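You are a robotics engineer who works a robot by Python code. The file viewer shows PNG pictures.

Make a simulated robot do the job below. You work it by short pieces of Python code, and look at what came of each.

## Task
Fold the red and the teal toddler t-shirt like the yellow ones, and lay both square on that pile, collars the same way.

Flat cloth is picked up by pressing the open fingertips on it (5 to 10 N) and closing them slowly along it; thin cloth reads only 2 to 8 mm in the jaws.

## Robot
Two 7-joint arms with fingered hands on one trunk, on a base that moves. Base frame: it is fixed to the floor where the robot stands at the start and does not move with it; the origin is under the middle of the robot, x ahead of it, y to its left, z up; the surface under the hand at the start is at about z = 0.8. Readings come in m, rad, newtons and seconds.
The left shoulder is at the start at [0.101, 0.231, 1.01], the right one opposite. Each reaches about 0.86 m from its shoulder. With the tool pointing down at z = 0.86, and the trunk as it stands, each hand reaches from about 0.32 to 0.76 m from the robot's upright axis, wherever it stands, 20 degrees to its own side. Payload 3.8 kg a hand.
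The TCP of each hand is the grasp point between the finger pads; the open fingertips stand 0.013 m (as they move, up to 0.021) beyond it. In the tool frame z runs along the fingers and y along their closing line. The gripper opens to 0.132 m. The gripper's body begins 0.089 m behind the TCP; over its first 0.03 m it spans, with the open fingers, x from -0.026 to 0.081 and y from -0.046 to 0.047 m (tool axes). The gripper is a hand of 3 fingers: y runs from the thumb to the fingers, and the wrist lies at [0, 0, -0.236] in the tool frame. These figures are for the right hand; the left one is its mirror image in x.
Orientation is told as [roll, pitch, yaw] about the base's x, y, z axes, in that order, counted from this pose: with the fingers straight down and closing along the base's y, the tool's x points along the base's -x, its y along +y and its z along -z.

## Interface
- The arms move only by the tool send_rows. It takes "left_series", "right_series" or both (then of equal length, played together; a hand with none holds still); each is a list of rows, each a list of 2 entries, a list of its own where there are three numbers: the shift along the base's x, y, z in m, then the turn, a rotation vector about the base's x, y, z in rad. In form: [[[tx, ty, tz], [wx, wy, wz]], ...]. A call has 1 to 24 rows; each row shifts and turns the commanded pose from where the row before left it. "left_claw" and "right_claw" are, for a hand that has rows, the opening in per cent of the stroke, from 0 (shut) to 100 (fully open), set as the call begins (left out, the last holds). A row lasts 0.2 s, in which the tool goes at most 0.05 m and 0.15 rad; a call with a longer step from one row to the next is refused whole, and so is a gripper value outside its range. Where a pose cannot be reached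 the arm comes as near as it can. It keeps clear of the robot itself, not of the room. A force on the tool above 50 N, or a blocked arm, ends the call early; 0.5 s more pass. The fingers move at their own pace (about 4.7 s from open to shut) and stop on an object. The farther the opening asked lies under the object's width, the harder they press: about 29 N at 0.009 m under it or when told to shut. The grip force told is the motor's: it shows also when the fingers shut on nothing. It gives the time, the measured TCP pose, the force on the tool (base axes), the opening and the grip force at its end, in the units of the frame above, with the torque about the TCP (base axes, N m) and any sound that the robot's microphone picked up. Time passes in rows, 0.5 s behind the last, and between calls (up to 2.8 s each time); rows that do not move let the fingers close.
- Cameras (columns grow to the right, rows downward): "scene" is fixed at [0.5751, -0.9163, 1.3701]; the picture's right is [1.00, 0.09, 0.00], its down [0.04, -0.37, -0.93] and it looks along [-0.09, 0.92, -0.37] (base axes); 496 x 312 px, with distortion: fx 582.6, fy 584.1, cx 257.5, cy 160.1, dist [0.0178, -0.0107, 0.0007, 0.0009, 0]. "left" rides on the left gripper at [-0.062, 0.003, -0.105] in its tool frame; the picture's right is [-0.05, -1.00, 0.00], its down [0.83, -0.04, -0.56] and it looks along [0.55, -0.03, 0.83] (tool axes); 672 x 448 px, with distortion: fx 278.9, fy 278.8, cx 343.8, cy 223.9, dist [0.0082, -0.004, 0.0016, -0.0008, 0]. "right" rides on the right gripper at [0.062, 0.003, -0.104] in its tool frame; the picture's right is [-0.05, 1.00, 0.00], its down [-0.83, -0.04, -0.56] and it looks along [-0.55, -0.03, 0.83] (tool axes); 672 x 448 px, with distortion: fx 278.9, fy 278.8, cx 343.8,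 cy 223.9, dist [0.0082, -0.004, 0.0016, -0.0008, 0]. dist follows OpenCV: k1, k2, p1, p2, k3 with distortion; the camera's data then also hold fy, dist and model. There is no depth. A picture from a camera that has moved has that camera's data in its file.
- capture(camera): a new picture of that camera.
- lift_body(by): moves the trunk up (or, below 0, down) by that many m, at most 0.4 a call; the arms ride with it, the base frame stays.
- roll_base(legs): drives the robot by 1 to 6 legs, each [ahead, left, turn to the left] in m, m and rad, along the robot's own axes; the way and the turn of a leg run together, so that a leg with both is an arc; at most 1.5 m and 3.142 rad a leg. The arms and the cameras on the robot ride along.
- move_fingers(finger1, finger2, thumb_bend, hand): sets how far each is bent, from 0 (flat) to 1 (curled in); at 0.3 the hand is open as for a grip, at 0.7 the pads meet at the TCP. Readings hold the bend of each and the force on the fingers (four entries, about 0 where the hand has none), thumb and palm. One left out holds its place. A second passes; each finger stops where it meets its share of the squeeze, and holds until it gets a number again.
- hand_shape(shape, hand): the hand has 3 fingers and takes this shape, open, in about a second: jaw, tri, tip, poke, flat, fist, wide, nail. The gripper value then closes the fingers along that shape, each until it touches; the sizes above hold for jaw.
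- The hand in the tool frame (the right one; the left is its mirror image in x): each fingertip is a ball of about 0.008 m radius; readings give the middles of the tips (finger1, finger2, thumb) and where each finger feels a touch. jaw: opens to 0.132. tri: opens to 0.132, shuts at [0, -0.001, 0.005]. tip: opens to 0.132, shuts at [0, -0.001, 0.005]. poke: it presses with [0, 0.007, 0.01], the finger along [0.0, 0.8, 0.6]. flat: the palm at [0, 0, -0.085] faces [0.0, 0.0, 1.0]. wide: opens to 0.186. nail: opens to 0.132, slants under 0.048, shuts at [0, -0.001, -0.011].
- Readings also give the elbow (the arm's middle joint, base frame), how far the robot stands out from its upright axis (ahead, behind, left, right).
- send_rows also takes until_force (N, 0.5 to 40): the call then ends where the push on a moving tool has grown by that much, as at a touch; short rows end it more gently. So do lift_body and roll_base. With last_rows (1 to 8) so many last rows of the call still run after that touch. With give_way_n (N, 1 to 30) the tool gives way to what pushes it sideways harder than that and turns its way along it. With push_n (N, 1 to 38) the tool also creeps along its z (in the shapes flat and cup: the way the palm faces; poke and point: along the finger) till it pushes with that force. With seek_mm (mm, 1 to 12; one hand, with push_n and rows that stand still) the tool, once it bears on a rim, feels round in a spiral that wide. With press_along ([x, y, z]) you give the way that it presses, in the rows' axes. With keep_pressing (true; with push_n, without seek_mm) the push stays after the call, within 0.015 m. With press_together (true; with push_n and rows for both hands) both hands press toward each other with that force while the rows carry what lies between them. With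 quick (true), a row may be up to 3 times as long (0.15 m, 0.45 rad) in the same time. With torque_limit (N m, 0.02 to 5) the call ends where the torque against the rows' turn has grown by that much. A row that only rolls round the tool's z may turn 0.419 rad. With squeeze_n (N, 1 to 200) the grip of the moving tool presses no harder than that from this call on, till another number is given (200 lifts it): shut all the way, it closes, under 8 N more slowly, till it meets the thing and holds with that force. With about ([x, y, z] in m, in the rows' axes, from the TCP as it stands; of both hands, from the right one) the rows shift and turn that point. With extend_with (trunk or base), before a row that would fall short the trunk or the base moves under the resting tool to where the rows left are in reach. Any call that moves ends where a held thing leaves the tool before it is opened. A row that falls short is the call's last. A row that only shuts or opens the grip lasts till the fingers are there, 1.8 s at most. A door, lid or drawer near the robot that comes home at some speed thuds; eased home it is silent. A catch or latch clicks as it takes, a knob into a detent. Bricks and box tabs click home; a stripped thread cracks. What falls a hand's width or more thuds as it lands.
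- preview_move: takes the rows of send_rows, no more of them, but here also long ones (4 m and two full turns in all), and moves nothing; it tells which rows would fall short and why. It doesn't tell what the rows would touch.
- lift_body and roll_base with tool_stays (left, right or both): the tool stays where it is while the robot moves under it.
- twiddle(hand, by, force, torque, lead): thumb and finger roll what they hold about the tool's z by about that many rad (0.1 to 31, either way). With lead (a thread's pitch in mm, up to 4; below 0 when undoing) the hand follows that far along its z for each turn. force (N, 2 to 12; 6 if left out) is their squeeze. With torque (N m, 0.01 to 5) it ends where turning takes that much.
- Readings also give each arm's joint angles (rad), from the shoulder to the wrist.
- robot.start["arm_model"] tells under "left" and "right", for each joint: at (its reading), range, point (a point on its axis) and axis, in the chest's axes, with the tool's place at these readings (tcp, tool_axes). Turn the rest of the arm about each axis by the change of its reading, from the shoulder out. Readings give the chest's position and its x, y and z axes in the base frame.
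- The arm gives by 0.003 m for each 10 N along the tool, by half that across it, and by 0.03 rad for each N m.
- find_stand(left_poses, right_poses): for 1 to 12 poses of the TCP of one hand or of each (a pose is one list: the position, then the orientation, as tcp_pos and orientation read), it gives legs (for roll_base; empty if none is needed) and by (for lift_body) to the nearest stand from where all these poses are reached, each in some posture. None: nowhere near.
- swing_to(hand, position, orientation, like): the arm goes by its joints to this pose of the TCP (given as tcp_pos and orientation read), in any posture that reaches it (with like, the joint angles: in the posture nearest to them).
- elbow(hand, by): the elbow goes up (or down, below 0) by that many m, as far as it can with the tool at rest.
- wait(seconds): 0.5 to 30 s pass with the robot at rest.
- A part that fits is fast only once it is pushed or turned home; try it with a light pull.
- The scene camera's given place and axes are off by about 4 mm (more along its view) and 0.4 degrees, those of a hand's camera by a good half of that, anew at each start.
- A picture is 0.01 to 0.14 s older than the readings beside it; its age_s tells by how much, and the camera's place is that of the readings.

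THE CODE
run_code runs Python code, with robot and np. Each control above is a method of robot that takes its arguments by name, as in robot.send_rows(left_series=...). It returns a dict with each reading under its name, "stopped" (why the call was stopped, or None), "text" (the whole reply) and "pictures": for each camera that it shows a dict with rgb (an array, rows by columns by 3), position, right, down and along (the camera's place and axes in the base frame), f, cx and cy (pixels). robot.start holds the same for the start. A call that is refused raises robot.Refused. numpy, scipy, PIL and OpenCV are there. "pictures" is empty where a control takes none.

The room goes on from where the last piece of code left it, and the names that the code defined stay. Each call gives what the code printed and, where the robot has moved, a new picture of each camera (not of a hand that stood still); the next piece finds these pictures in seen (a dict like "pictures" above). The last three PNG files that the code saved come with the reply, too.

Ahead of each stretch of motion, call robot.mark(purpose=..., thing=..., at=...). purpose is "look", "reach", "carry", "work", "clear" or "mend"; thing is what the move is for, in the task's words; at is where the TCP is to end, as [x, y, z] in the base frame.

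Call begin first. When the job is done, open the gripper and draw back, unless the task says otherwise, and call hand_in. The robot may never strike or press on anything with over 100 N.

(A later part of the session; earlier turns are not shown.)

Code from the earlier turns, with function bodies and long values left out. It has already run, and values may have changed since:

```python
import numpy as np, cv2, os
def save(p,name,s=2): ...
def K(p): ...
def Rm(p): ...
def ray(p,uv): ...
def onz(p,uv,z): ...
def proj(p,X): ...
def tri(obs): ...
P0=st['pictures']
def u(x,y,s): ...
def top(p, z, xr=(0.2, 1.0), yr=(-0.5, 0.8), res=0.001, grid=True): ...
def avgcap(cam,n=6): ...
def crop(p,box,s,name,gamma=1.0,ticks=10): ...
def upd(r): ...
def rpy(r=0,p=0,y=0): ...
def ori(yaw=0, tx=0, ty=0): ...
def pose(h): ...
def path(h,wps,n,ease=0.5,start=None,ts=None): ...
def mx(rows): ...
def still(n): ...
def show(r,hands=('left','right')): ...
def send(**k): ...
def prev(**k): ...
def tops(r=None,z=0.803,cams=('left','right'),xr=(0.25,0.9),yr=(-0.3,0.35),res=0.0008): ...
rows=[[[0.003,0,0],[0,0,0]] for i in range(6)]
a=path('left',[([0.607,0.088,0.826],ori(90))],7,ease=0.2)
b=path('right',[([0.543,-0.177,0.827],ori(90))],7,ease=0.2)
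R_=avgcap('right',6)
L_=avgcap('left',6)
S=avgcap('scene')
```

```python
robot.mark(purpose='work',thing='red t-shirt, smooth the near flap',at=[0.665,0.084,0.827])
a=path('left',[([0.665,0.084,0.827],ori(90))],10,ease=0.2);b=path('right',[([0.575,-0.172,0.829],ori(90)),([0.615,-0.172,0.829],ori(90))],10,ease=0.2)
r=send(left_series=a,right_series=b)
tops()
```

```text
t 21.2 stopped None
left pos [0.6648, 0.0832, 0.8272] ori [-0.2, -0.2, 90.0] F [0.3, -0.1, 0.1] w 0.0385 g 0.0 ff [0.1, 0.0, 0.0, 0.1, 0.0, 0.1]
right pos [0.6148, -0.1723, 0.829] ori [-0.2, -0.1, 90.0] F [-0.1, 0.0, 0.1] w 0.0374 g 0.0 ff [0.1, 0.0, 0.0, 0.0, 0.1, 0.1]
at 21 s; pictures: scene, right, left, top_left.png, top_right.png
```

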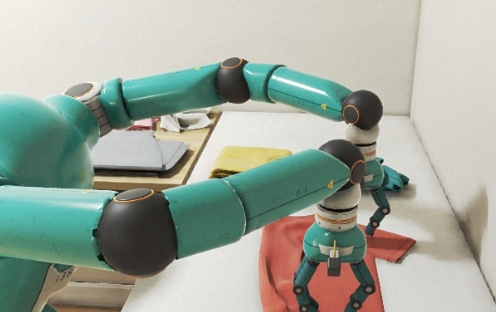

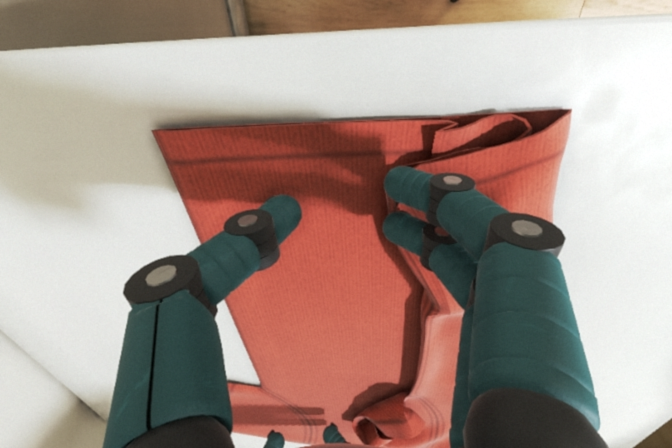

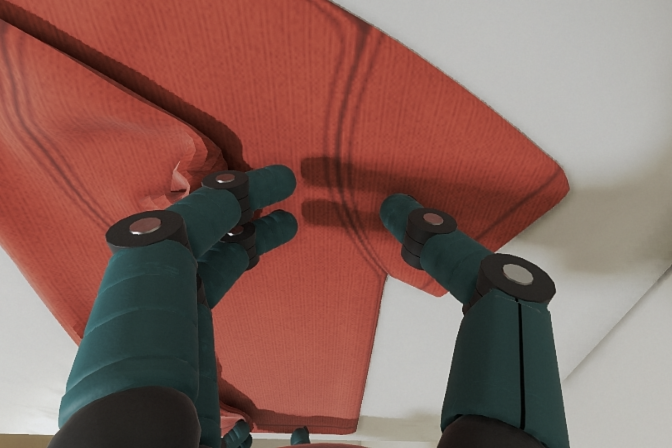

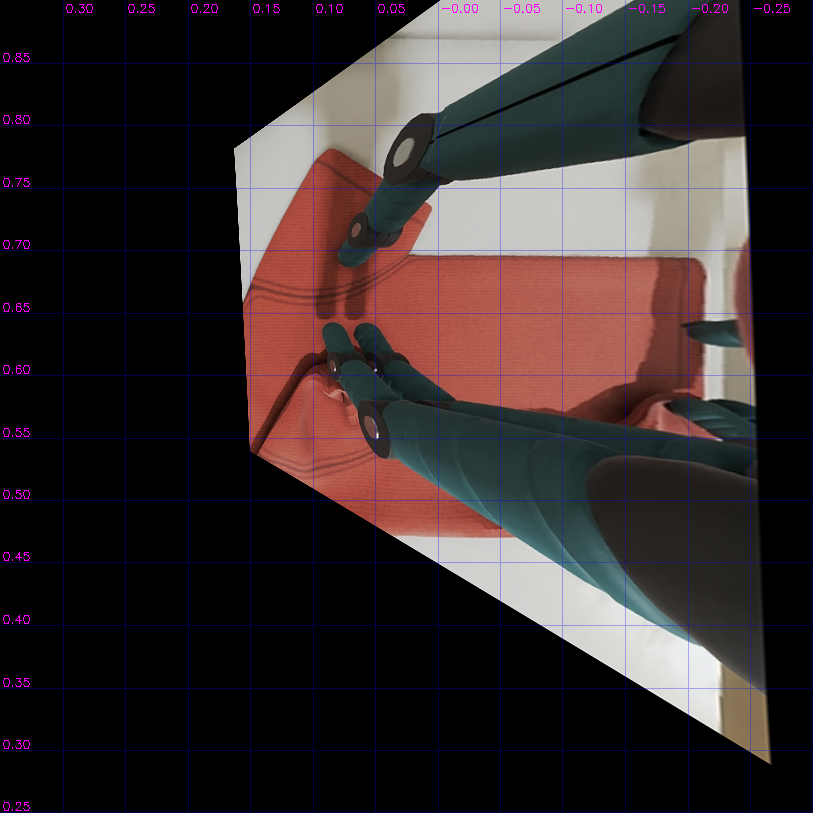

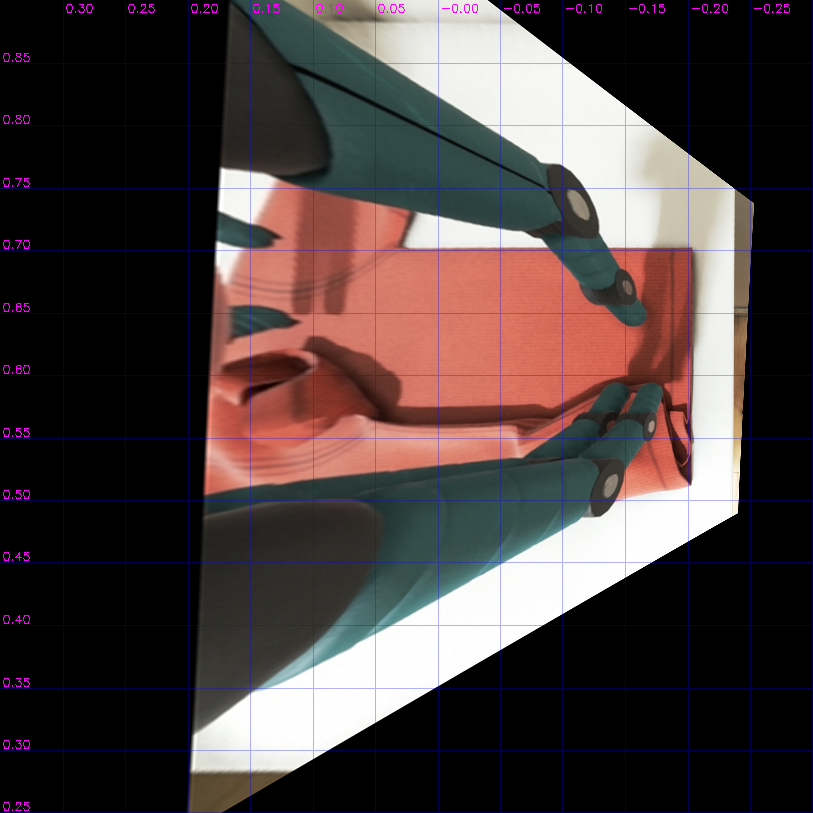

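```python
R_=avgcap('right',6);L_=avgcap('left',6)
crop(R_,(330,90,600,448),3,'a.png',0.8)
crop(L_,(0,40,320,448),3,'b.png',0.8)
S=avgcap('scene');crop(S,(240,200,420,312),6,'c.png',0.9)
```

```text
at 21 s; pictures: a.png, b.png, c.png
```

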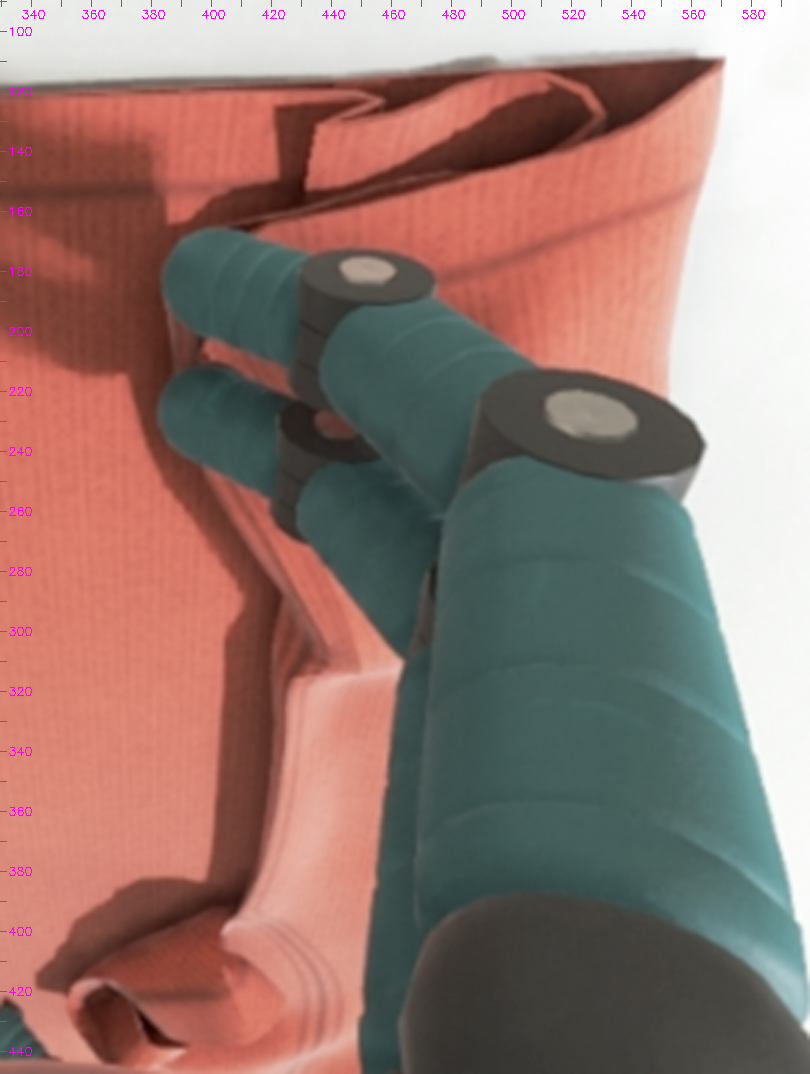

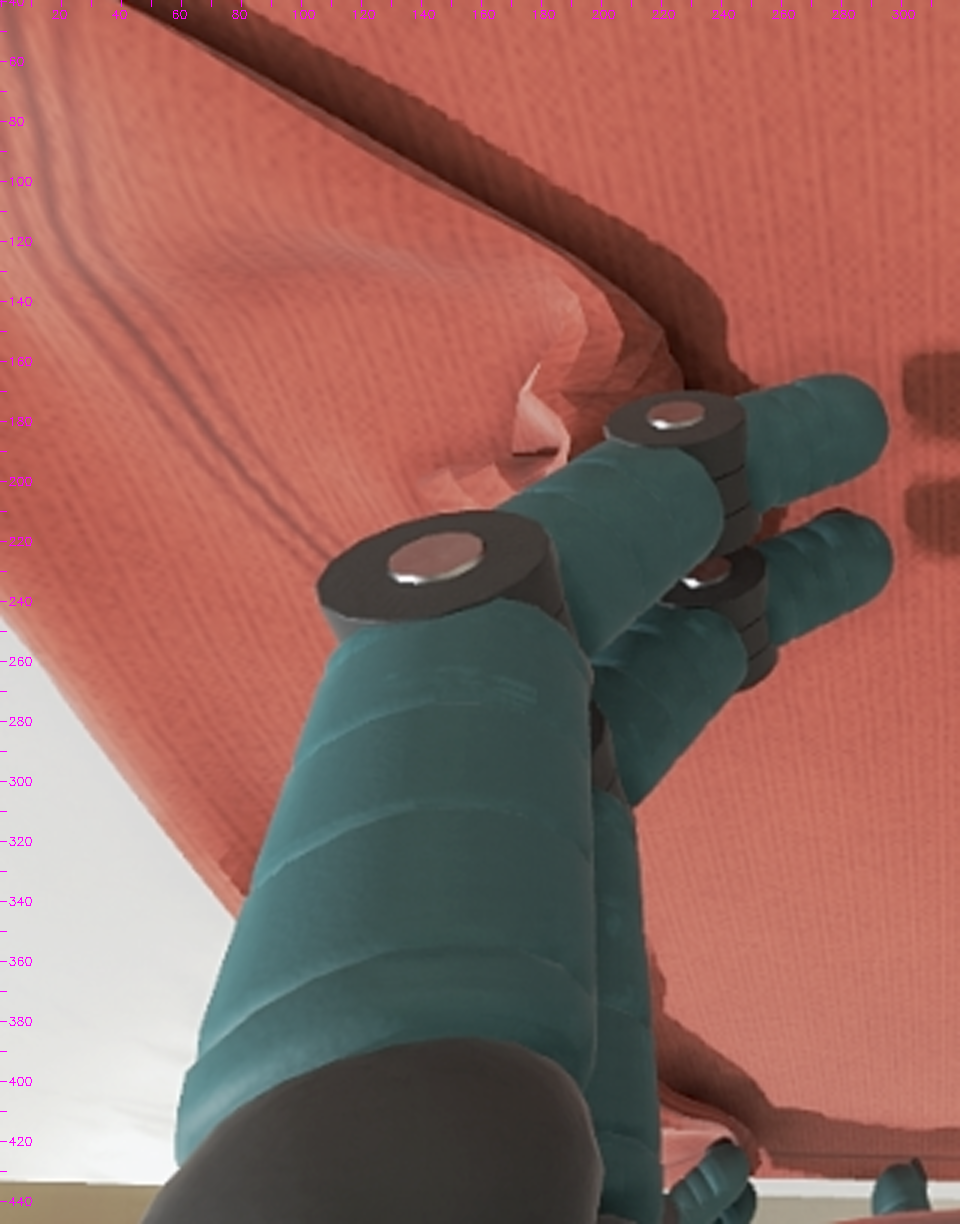

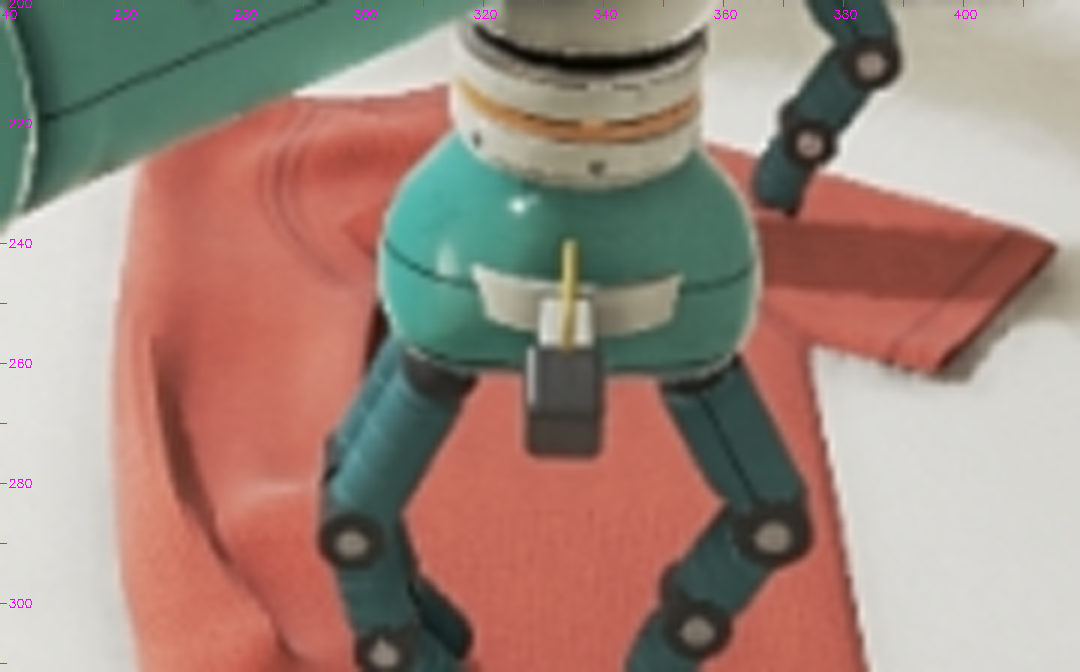

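```python
robot.mark(purpose='mend',thing='red t-shirt, near flap',at=[0.586,-0.178,0.84])
a=path('left',[([0.655,0.08,0.865],ori(90)),([0.595,0.07,0.885],ori(90))],7);b=path('right',[([0.612,-0.174,0.848],ori(90)),([0.586,-0.178,0.848],ori(90,0,4))],7)
r=send(left_series=a,right_series=b,right_claw=36)
tops()
R_=avgcap('right',4);L_=avgcap('left',4)
crop(L_,(200,100,460,330),4,'b.png',0.8)
```

```text
t 23.1 stopped None
left pos [0.5949, 0.0703, 0.8849] ori [-0.3, -0.2, 90.0] F [0.2, 0.1, 0.0] w 0.0385 g 0.1 ff [0.0, 0.0, 0.1, 0.1, 0.0, 0.0]
right pos [0.5866, -0.1782, 0.848] ori [4.1, 0.4, 90.2] F [-0.1, 0.5, -0.2] w 0.0468 g 0.1 ff [0.1, 0.1, 0.0, 0.1, 0.1, 0.0]
at 23 s; pictures: scene, right, left, top_left.png, top_right.png, b.png
```

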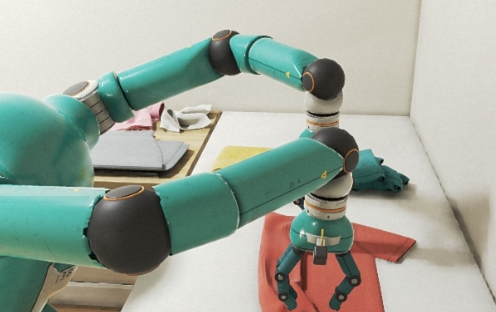

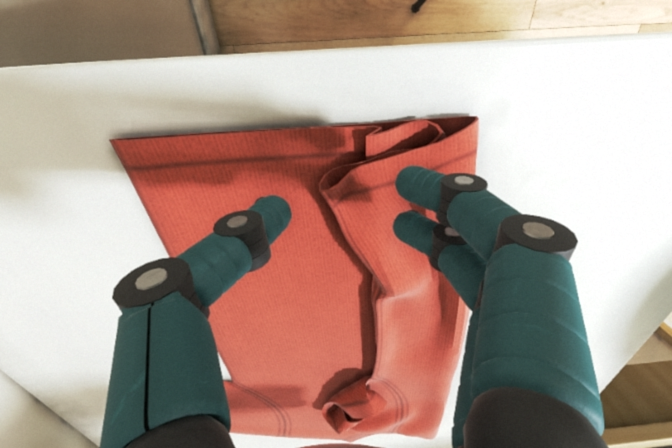

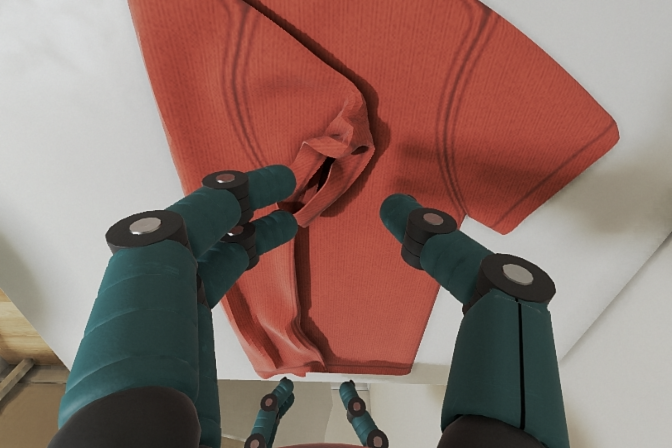

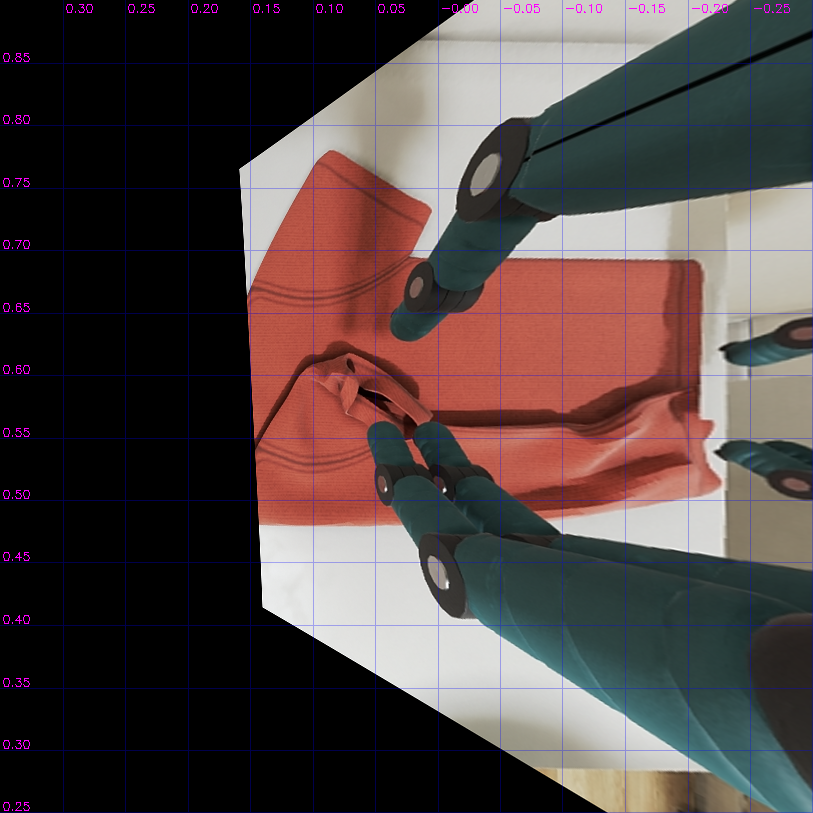

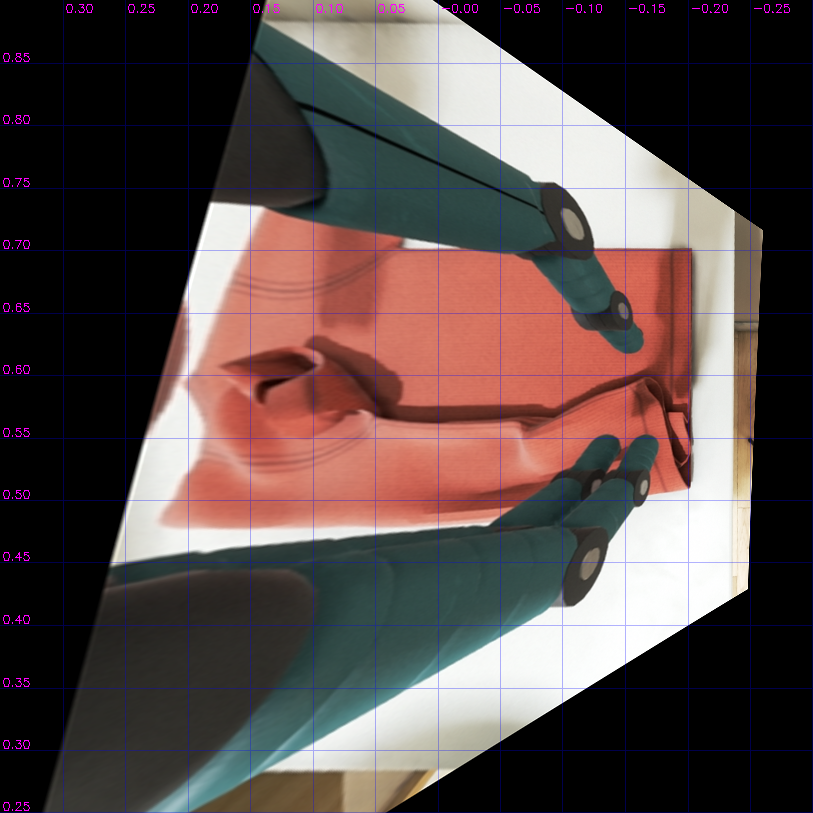

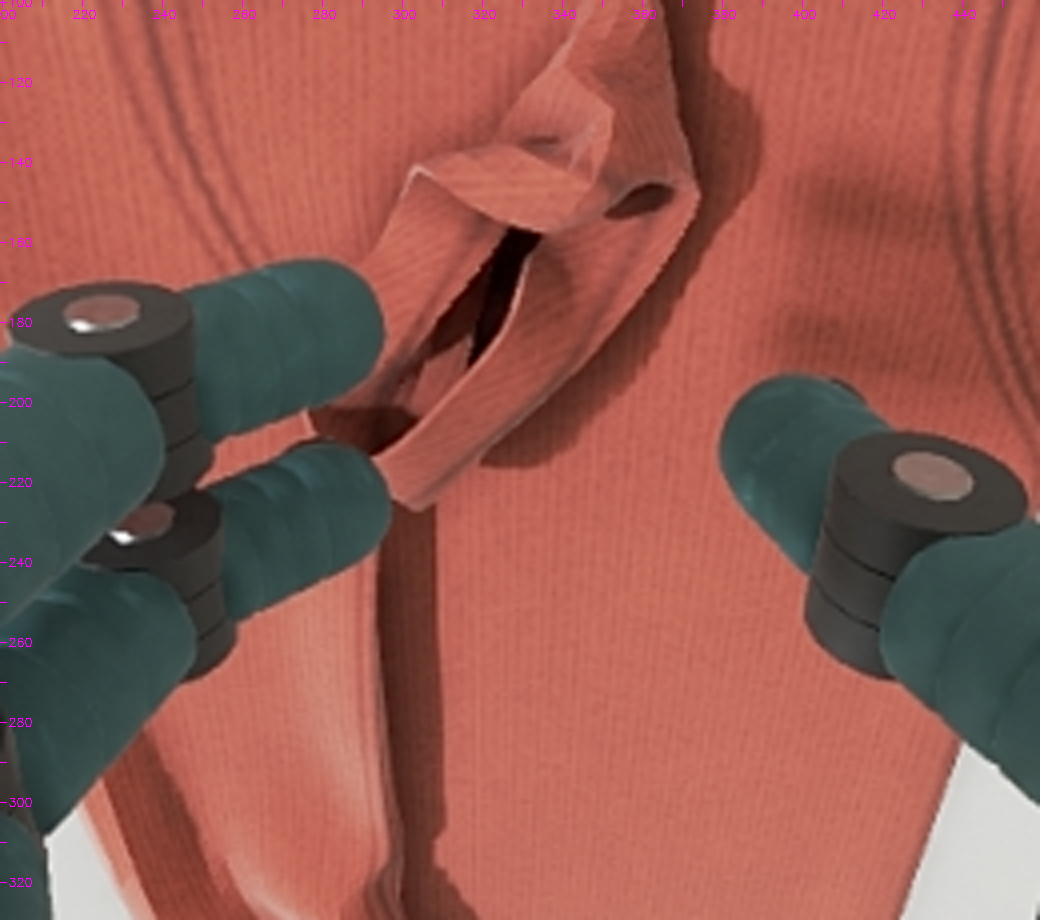

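```python
crop(R_,(300,340,420,448),8,'a.png',0.8)
crop(R_,(290,100,500,320),4,'c.png',0.8)
for z in (0.815,0.825,0.835):
    print(z,[np.round(proj(R_,onz(L_,uv,z))[0],0).tolist() for uv in [(303,227),(276,202),(374,148),(303,141),(345,108)]],[np.round(onz(L_,uv,z)[:2],3).tolist() for uv in [(303,227),(276,202),(374,148),(303,141),(345,108)]])
```

```text
0.815 [[370.0, 369.0], [389.0, 379.0], [325.0, 407.0], [368.0, 404.0], [345.0, 415.0]] [[0.569, 0.012], [0.551, 0.033], [0.616, 0.075], [0.571, 0.078], [0.596, 0.098]]
0.825 [[370.0, 384.0], [389.0, 393.0], [327.0, 419.0], [369.0, 416.0], [346.0, 427.0]] [[0.571, 0.019], [0.553, 0.039], [0.615, 0.079], [0.572, 0.081], [0.596, 0.1]]
0.835 [[371.0, 400.0], [388.0, 408.0], [329.0, 432.0], [369.0, 429.0], [347.0, 439.0]] [[0.572, 0.026], [0.556, 0.044], [0.613, 0.082], [0.574, 0.084], [0.596, 0.102]]
at 23 s; pictures: a.png, c.png
```

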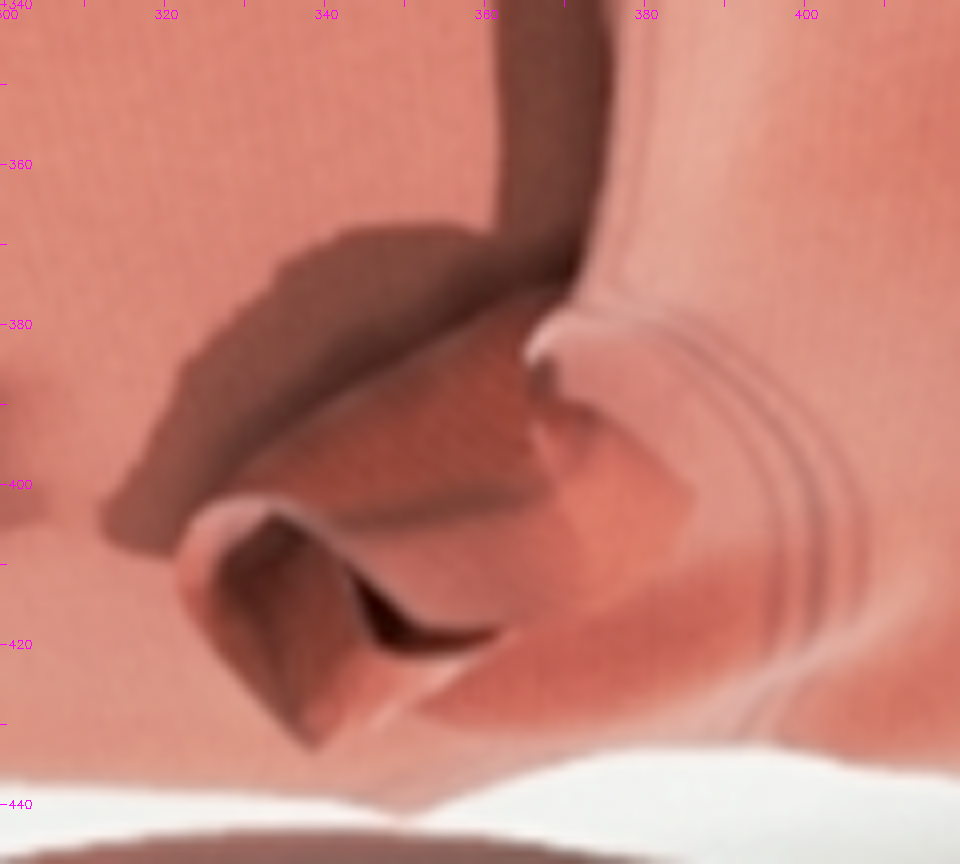

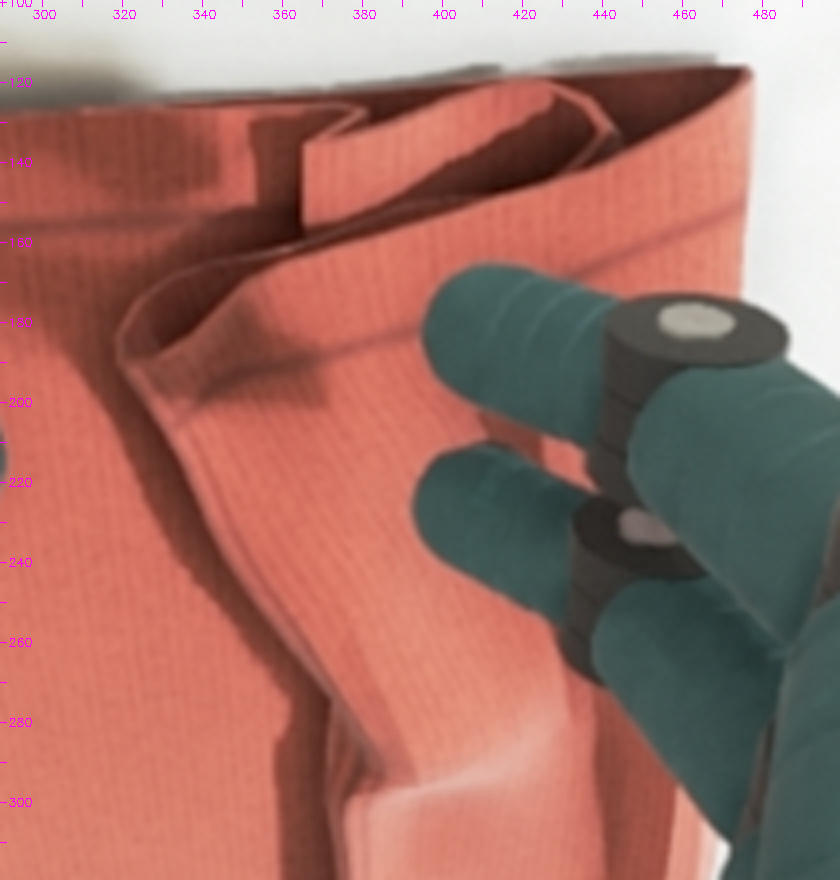

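```python
robot.mark(purpose='mend',thing='red t-shirt, cuff and near flap',at=[0.586,0.062,0.836])
a=path('left',[([0.587,0.064,0.862],ori(66)),([0.586,0.062,0.836],ori(60))],7);b=path('right',[([0.586,-0.169,0.824],ori(100,0,4))],7)
r=send(left_series=a,right_series=b,left_claw=36)
r=send(right_series=still(5),push_n=4)
print(r['right_moment'])
```

```text
t 24.9 stopped None
left pos [0.5856, 0.0616, 0.8362] ori [0.1, 0.4, 60.1] F [-0.1, -0.1, 0.1] w 0.0479 g 0.1 ff [0.0, 0.0, 0.0, 0.1, 0.0, 0.0]
right pos [0.5853, -0.1686, 0.8242] ori [4.3, -0.8, 100.0] F [0.0, 0.5, -0.2] w 0.0468 g 0.1 ff [0.0, 0.0, 0.0, 0.0, 0.0, 0.0]
t 26.1 stopped None
left pos [0.5858, 0.0617, 0.8362] ori [0.1, 0.4, 60.2] F [0.0, -0.1, 0.0] w 0.0479 g 0.1 ff [0.0, 0.0, 0.0, 0.1, 0.0, 0.0]
right pos [0.5854, -0.1683, 0.8196] ori [3.8, -0.8, 100.0] F [-0.1, -0.5, 3.4] w 0.0472 g 0.0 ff [0.1, 0.0, 0.0, 0.1, 0.0, 0.0]
[-0.08, -0.08, -0.01]
at 26 s; pictures: scene, right, left
```

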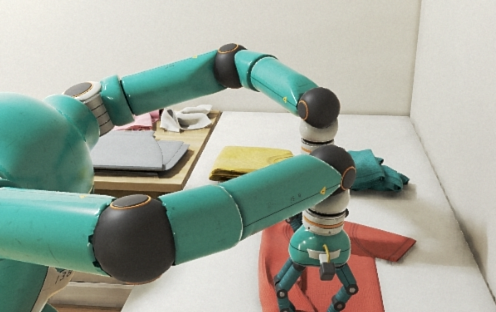

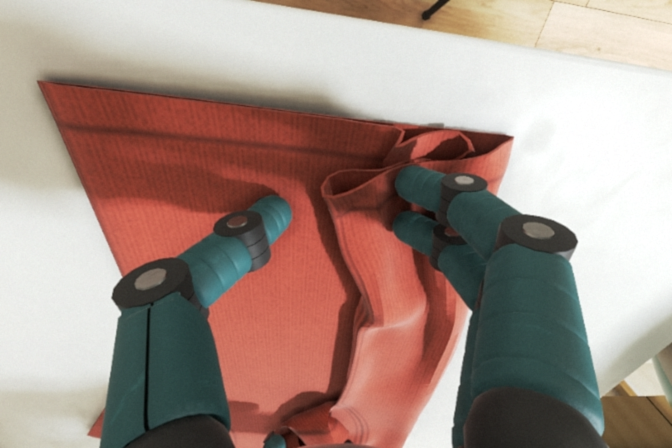

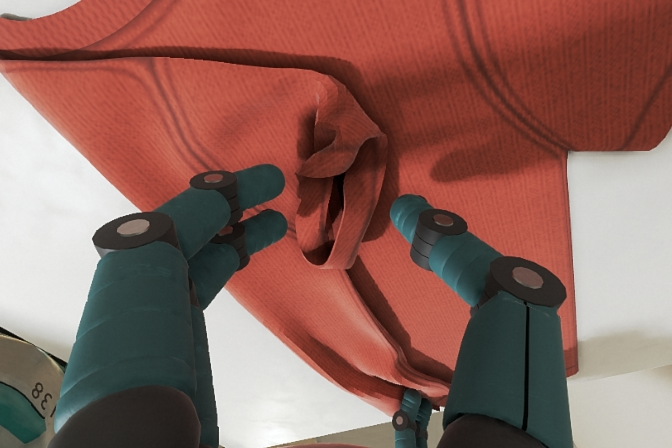

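```python
p,_=pose('right')
d=np.array([-0.985,-0.174,0])
b=path('right',[(p+d*0.030,ori(100,0,1.8))],11,ease=0)
a=path('left',[([0.588,0.061,0.836],ori(60))],11)
r=send(left_series=a,right_series=b,left_claw=0,right_claw=81,squeeze_n=8)
print(r['right_moment'])
tops()
```

```text
t 28.8 stopped None
left pos [0.5877, 0.0614, 0.8364] ori [-0.1, -0.1, 59.9] F [0.0, 0.1, 0.2] w 0.0 g 4.8 ff [0.1, 0.0, 0.0, 0.0, 0.0, 0.1]
right pos [0.5554, -0.1737, 0.8191] ori [1.9, -0.8, 99.9] F [0.4, 0.6, 2.0] w 0.0922 g 0.8 ff [0.1, 0.0, 0.0, 0.0, 0.0, 0.0]
[-0.05, -0.06, 0.0]
at 29 s; pictures: scene, right, left, top_left.png, top_right.png
```

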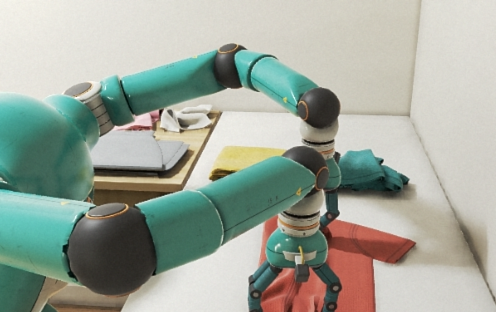

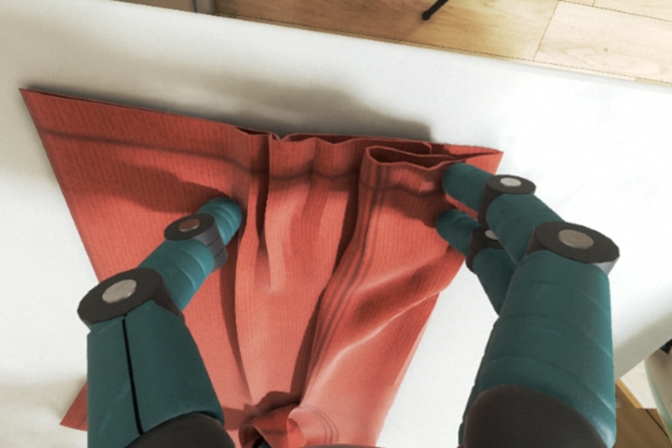

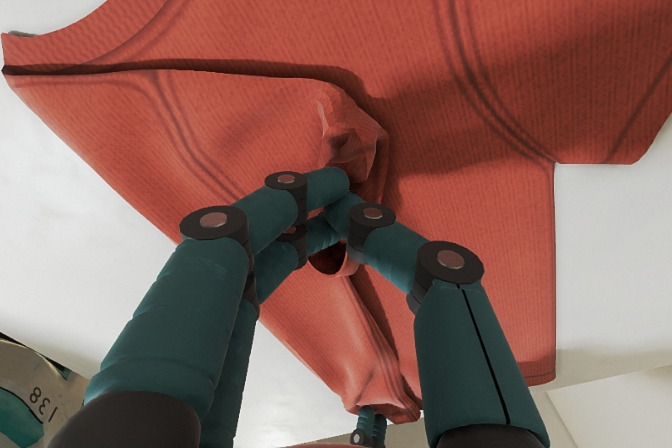

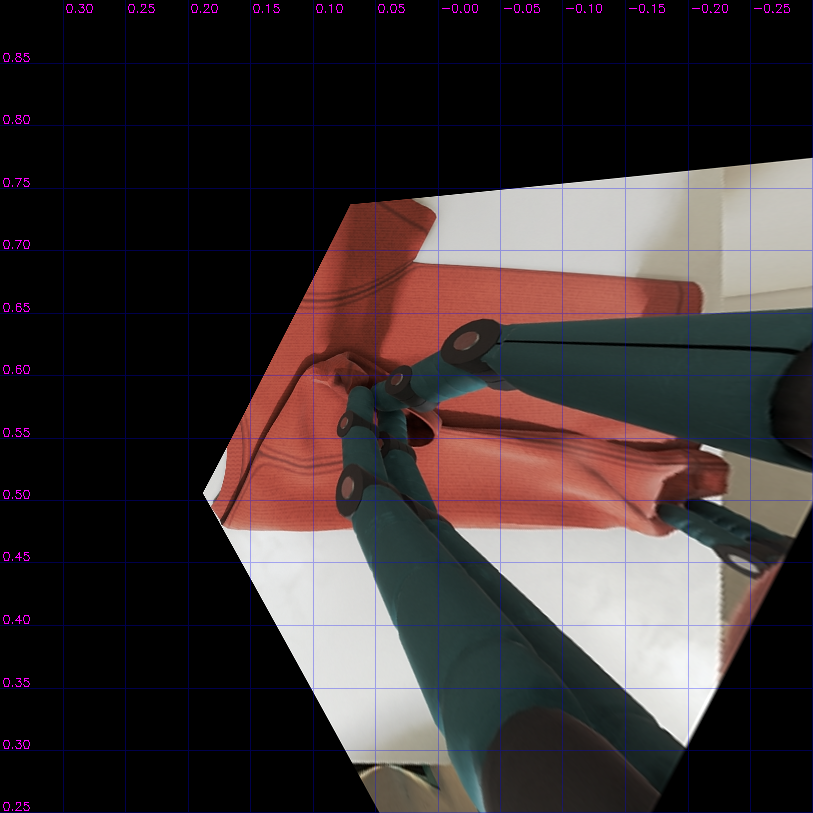

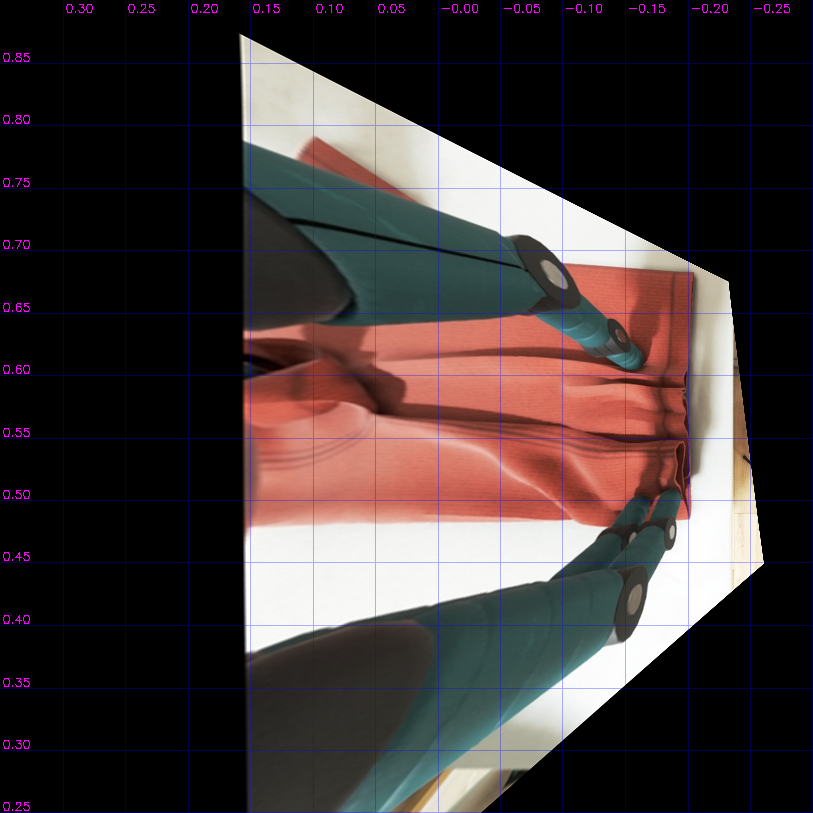

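```python
tops(cams=('right',))
crop(last_right,(0,60,560,448),2,'a.png',0.8)
```

```text
at 32 s; pictures: top_right.png, a.png
```

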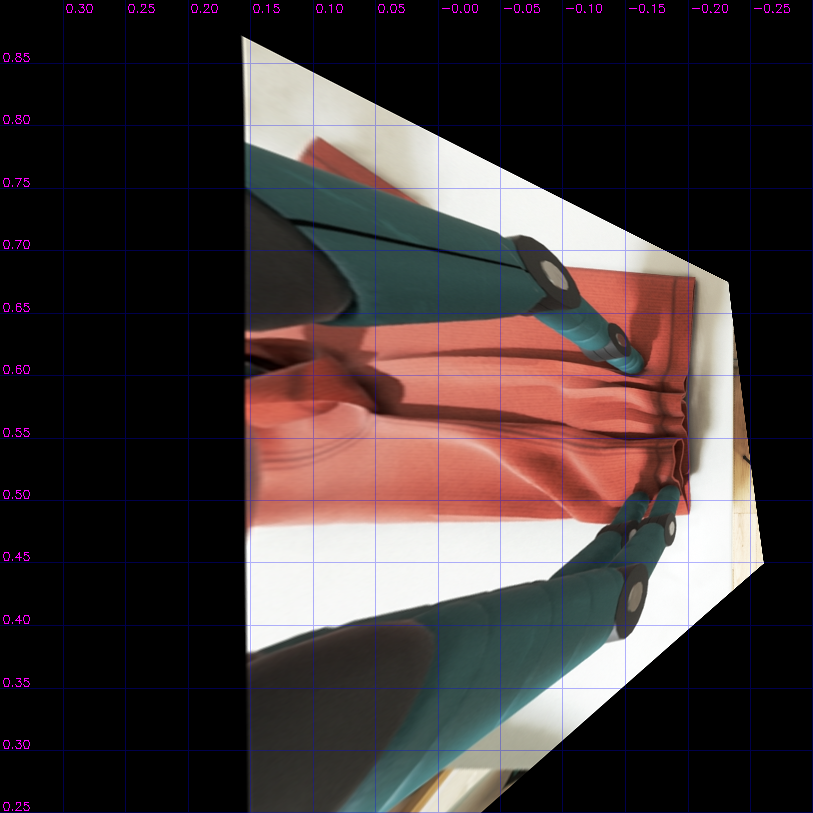

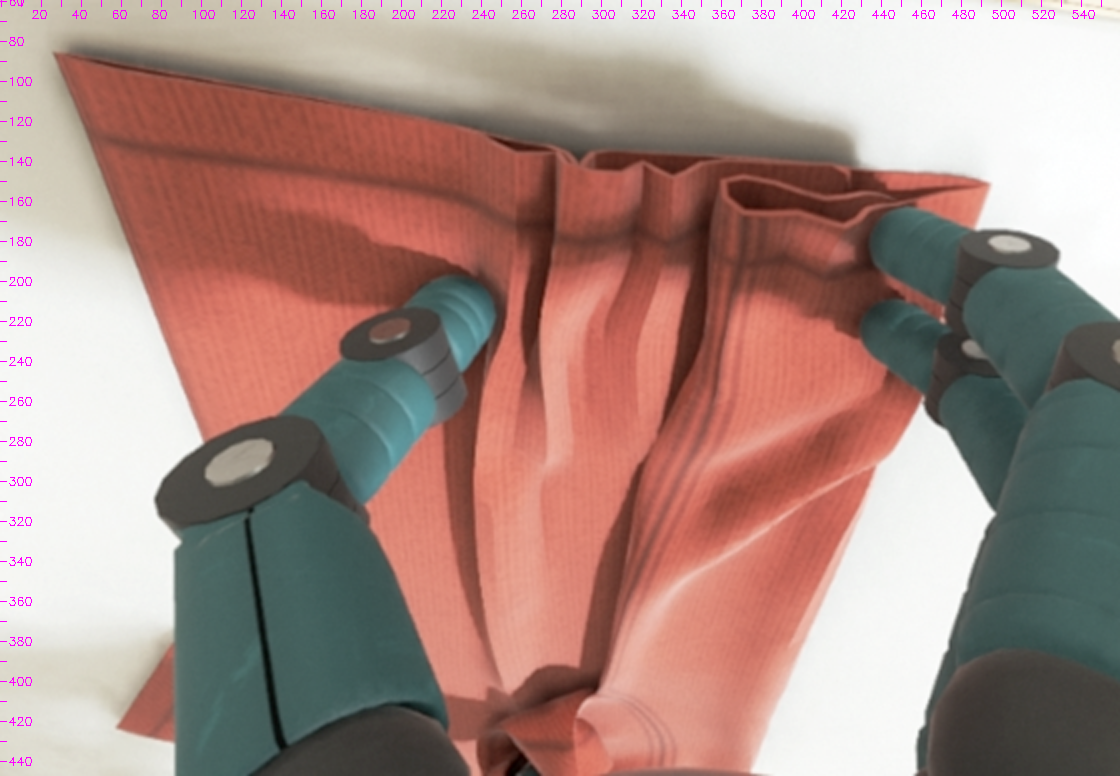

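```python
p,_=pose('right')
b=path('right',[(p+np.array([0.001,0,-0.0003]),ori(100,0,1.4))],9,ease=0)
r=send(right_series=b,right_claw=100,squeeze_n=200)
print(r['right_moment'])
a=path('left',[([0.603,0.056,0.834],ori(60,0,4)),([0.614,0.052,0.824],ori(60,0,8))],6)
r=send(left_series=a)
tops()
```

```text
t 36.7 stopped None
left pos [0.5877, 0.0614, 0.8363] ori [-0.1, -0.1, 59.9] F [0.1, 0.3, 0.2] w 0.0 g 8.3 ff [0.0, 0.1, 0.0, 0.0, 0.0, 0.1]
right pos [0.5565, -0.1733, 0.8181] ori [1.3, 0.1, 99.9] F [0.4, 0.1, 1.9] w 0.1318 g 0.0 ff [0.0, 0.1, 0.0, 0.0, 0.1, 0.0]
[0.0, -0.11, 0.0]
t 38.3 stopped None
left pos [0.6142, 0.0513, 0.8237] ori [6.8, 4.0, 60.1] F [-0.2, 0.0, 0.3] w 0.0 g 8.0 ff [0.1, 0.0, 0.1, 0.0, 0.1, 0.1]
right pos [0.5565, -0.1734, 0.8179] ori [1.3, 0.0, 100.0] F [0.4, 0.3, 2.0] w 0.1314 g 0.0 ff [0.0, 0.0, 0.1, 0.0, 0.0, 0.0]
at 38 s; pictures: scene, right, left, top_left.png, top_right.png
```

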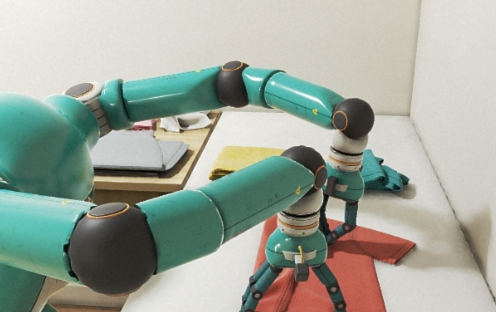

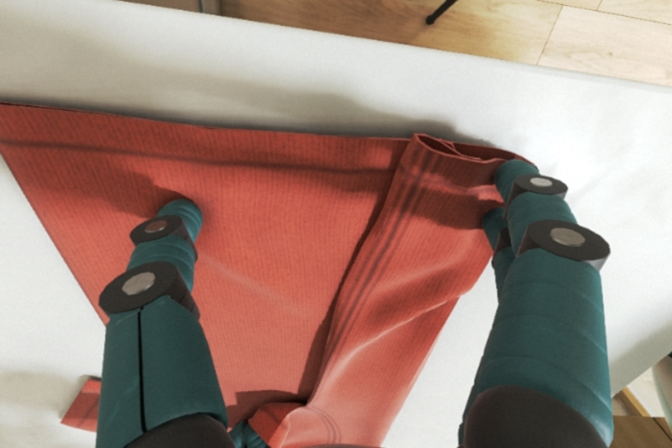

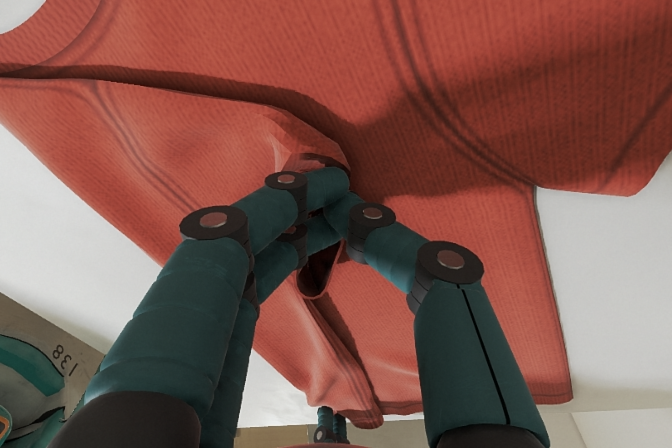

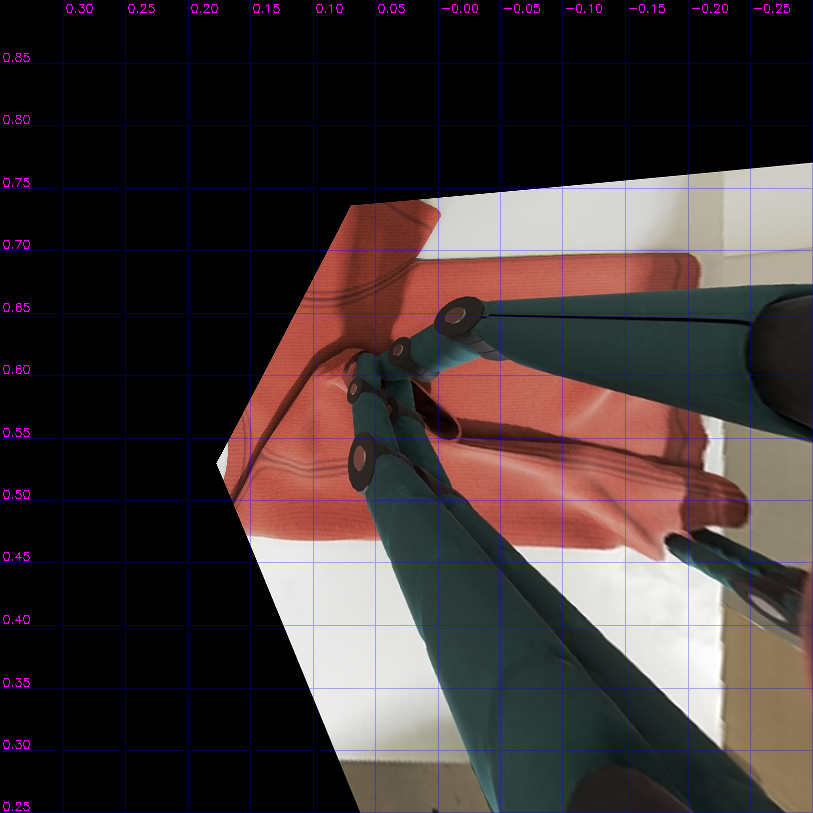

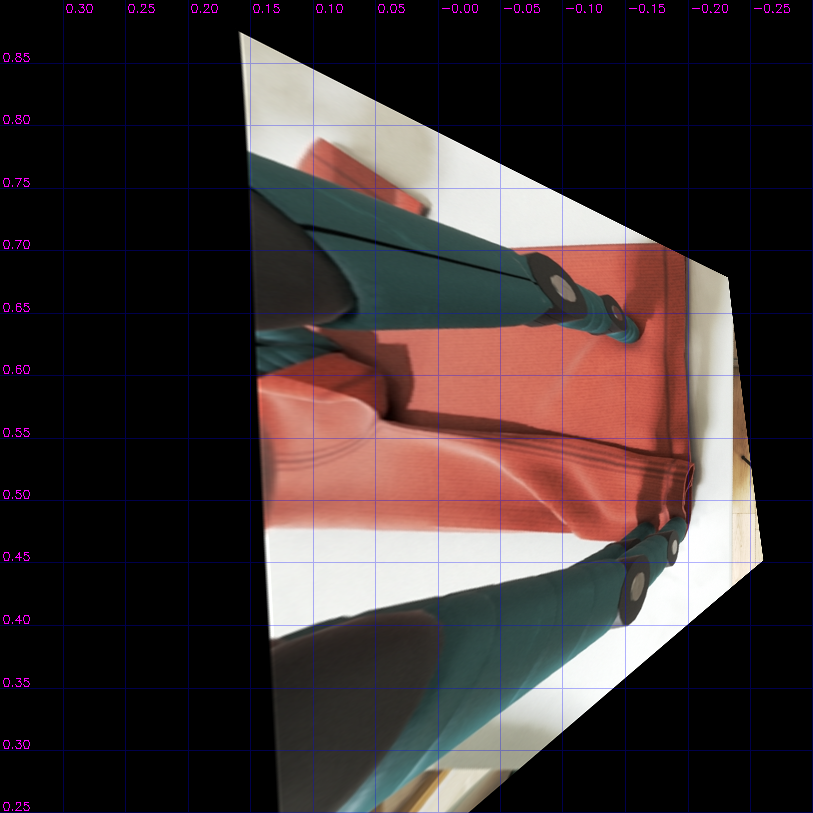

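```python
for x,o in ((0.77,ori(90)),(0.72,ori(90)),(0.70,ori(90)),(0.77,ori(0,0,-15)),(0.77,ori(0,0,-22))):
    print(x); prev(left_series=path('left',[([0.64,0.06,0.88],None),([x,0.08,0.815],o)],16))
print('right'); prev(right_series=path('right',[([0.6,-0.17,0.88],None),([0.69,-0.18,0.815],ori(90,0,3))],16))
def ony(p,uv,y):
    d=ray(p,uv); o=np.array(p['position']); return o+d*(y-o[1])/d[1]
for uv in [(93,185),(93,215),(84,245),(75,262),(52,292),(50,310)]:
    print(uv,np.round(ony(P0['scene'],uv,0),3),np.round(ony(P0['scene'],uv,-0.08),3))
```

```text
0.77
left hand would fall short: row 8, 9, 10, 11, 12, 13, 14, 15, 16 (row 8: the arm is stretched; short by 0.004 m and 0.017 rad; no clear posture reaches the last pose from here; it does with the base 0.2 m ahead and 0.0 to the left; it does with the tool turned by [0.0, -0.524, 0.0] rad about the base axes; with extend_with the robot looks for a place from which the rows are in reach)
left fingertips at the last pose, as now bent (base frame): [[0.767, 0.092, 0.809], [0.767, 0.068, 0.809], [0.773, 0.08, 0.81]]
0.72
left hand would fall short: row 11, 13, 15 (row 11: the arm is stretched; short by 0.012 m and 0.052 rad; no clear posture reaches the last pose from here; it does with the base 0.1 m ahead and 0.0 to the left; it does with the tool turned by [0.0, -0.524, 0.0] rad about the base axes; with extend_with the robot looks for a place from which the rows are in reach)
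left fingertips at the last pose, as now bent (base frame): [[0.717, 0.092, 0.809], [0.717, 0.068, 0.809], [0.723, 0.08, 0.81]]
0.7
every row is in reach
left fingertips at the last pose, as now bent (base frame): [[0.697, 0.092, 0.809], [0.697, 0.068, 0.809], [0.703, 0.08, 0.81]]
0.77
left hand would fall short: row 9 (row 9: the arm is stretched; short by 0.008 m and 0.052 rad; the last pose is in reach with the trunk moved by -0.05 m; with extend_with the robot looks for a place from which the rows are in reach)
left fingertips at the last pose, as now bent (base frame): [[0.784, 0.084, 0.812], [0.761, 0.084, 0.806], [0.772, 0.078, 0.81]]
0.77
every row is in reach
left fingertips at the last pose, as now bent (base frame): [[0.784, 0.084, 0.814], [0.762, 0.084, 0.805], [0.773, 0.078, 0.81]]
right
every row is in reach
right fingertips at the last pose, as now bent (base frame): [[0.615, -0.193, 0.814], [0.615, -0.169, 0.814], [0.764, -0.18, 0.807]]
(93, 185) [0.194 0.    0.941] [ 0.227 -0.08   0.979]
(93, 215) [0.187 0.    0.881] [ 0.221 -0.08   0.924]
(84, 245) [0.163 0.    0.817] [ 0.199 -0.08   0.866]
(75, 262) [0.141 0.    0.78 ] [ 0.179 -0.08   0.831]
(52, 292) [0.087 0.    0.709] [ 0.129 -0.08   0.767]
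(50, 310) [0.077 0.    0.667] [ 0.12  -0.08   0.728]
at 38 s; pictures: scene
```

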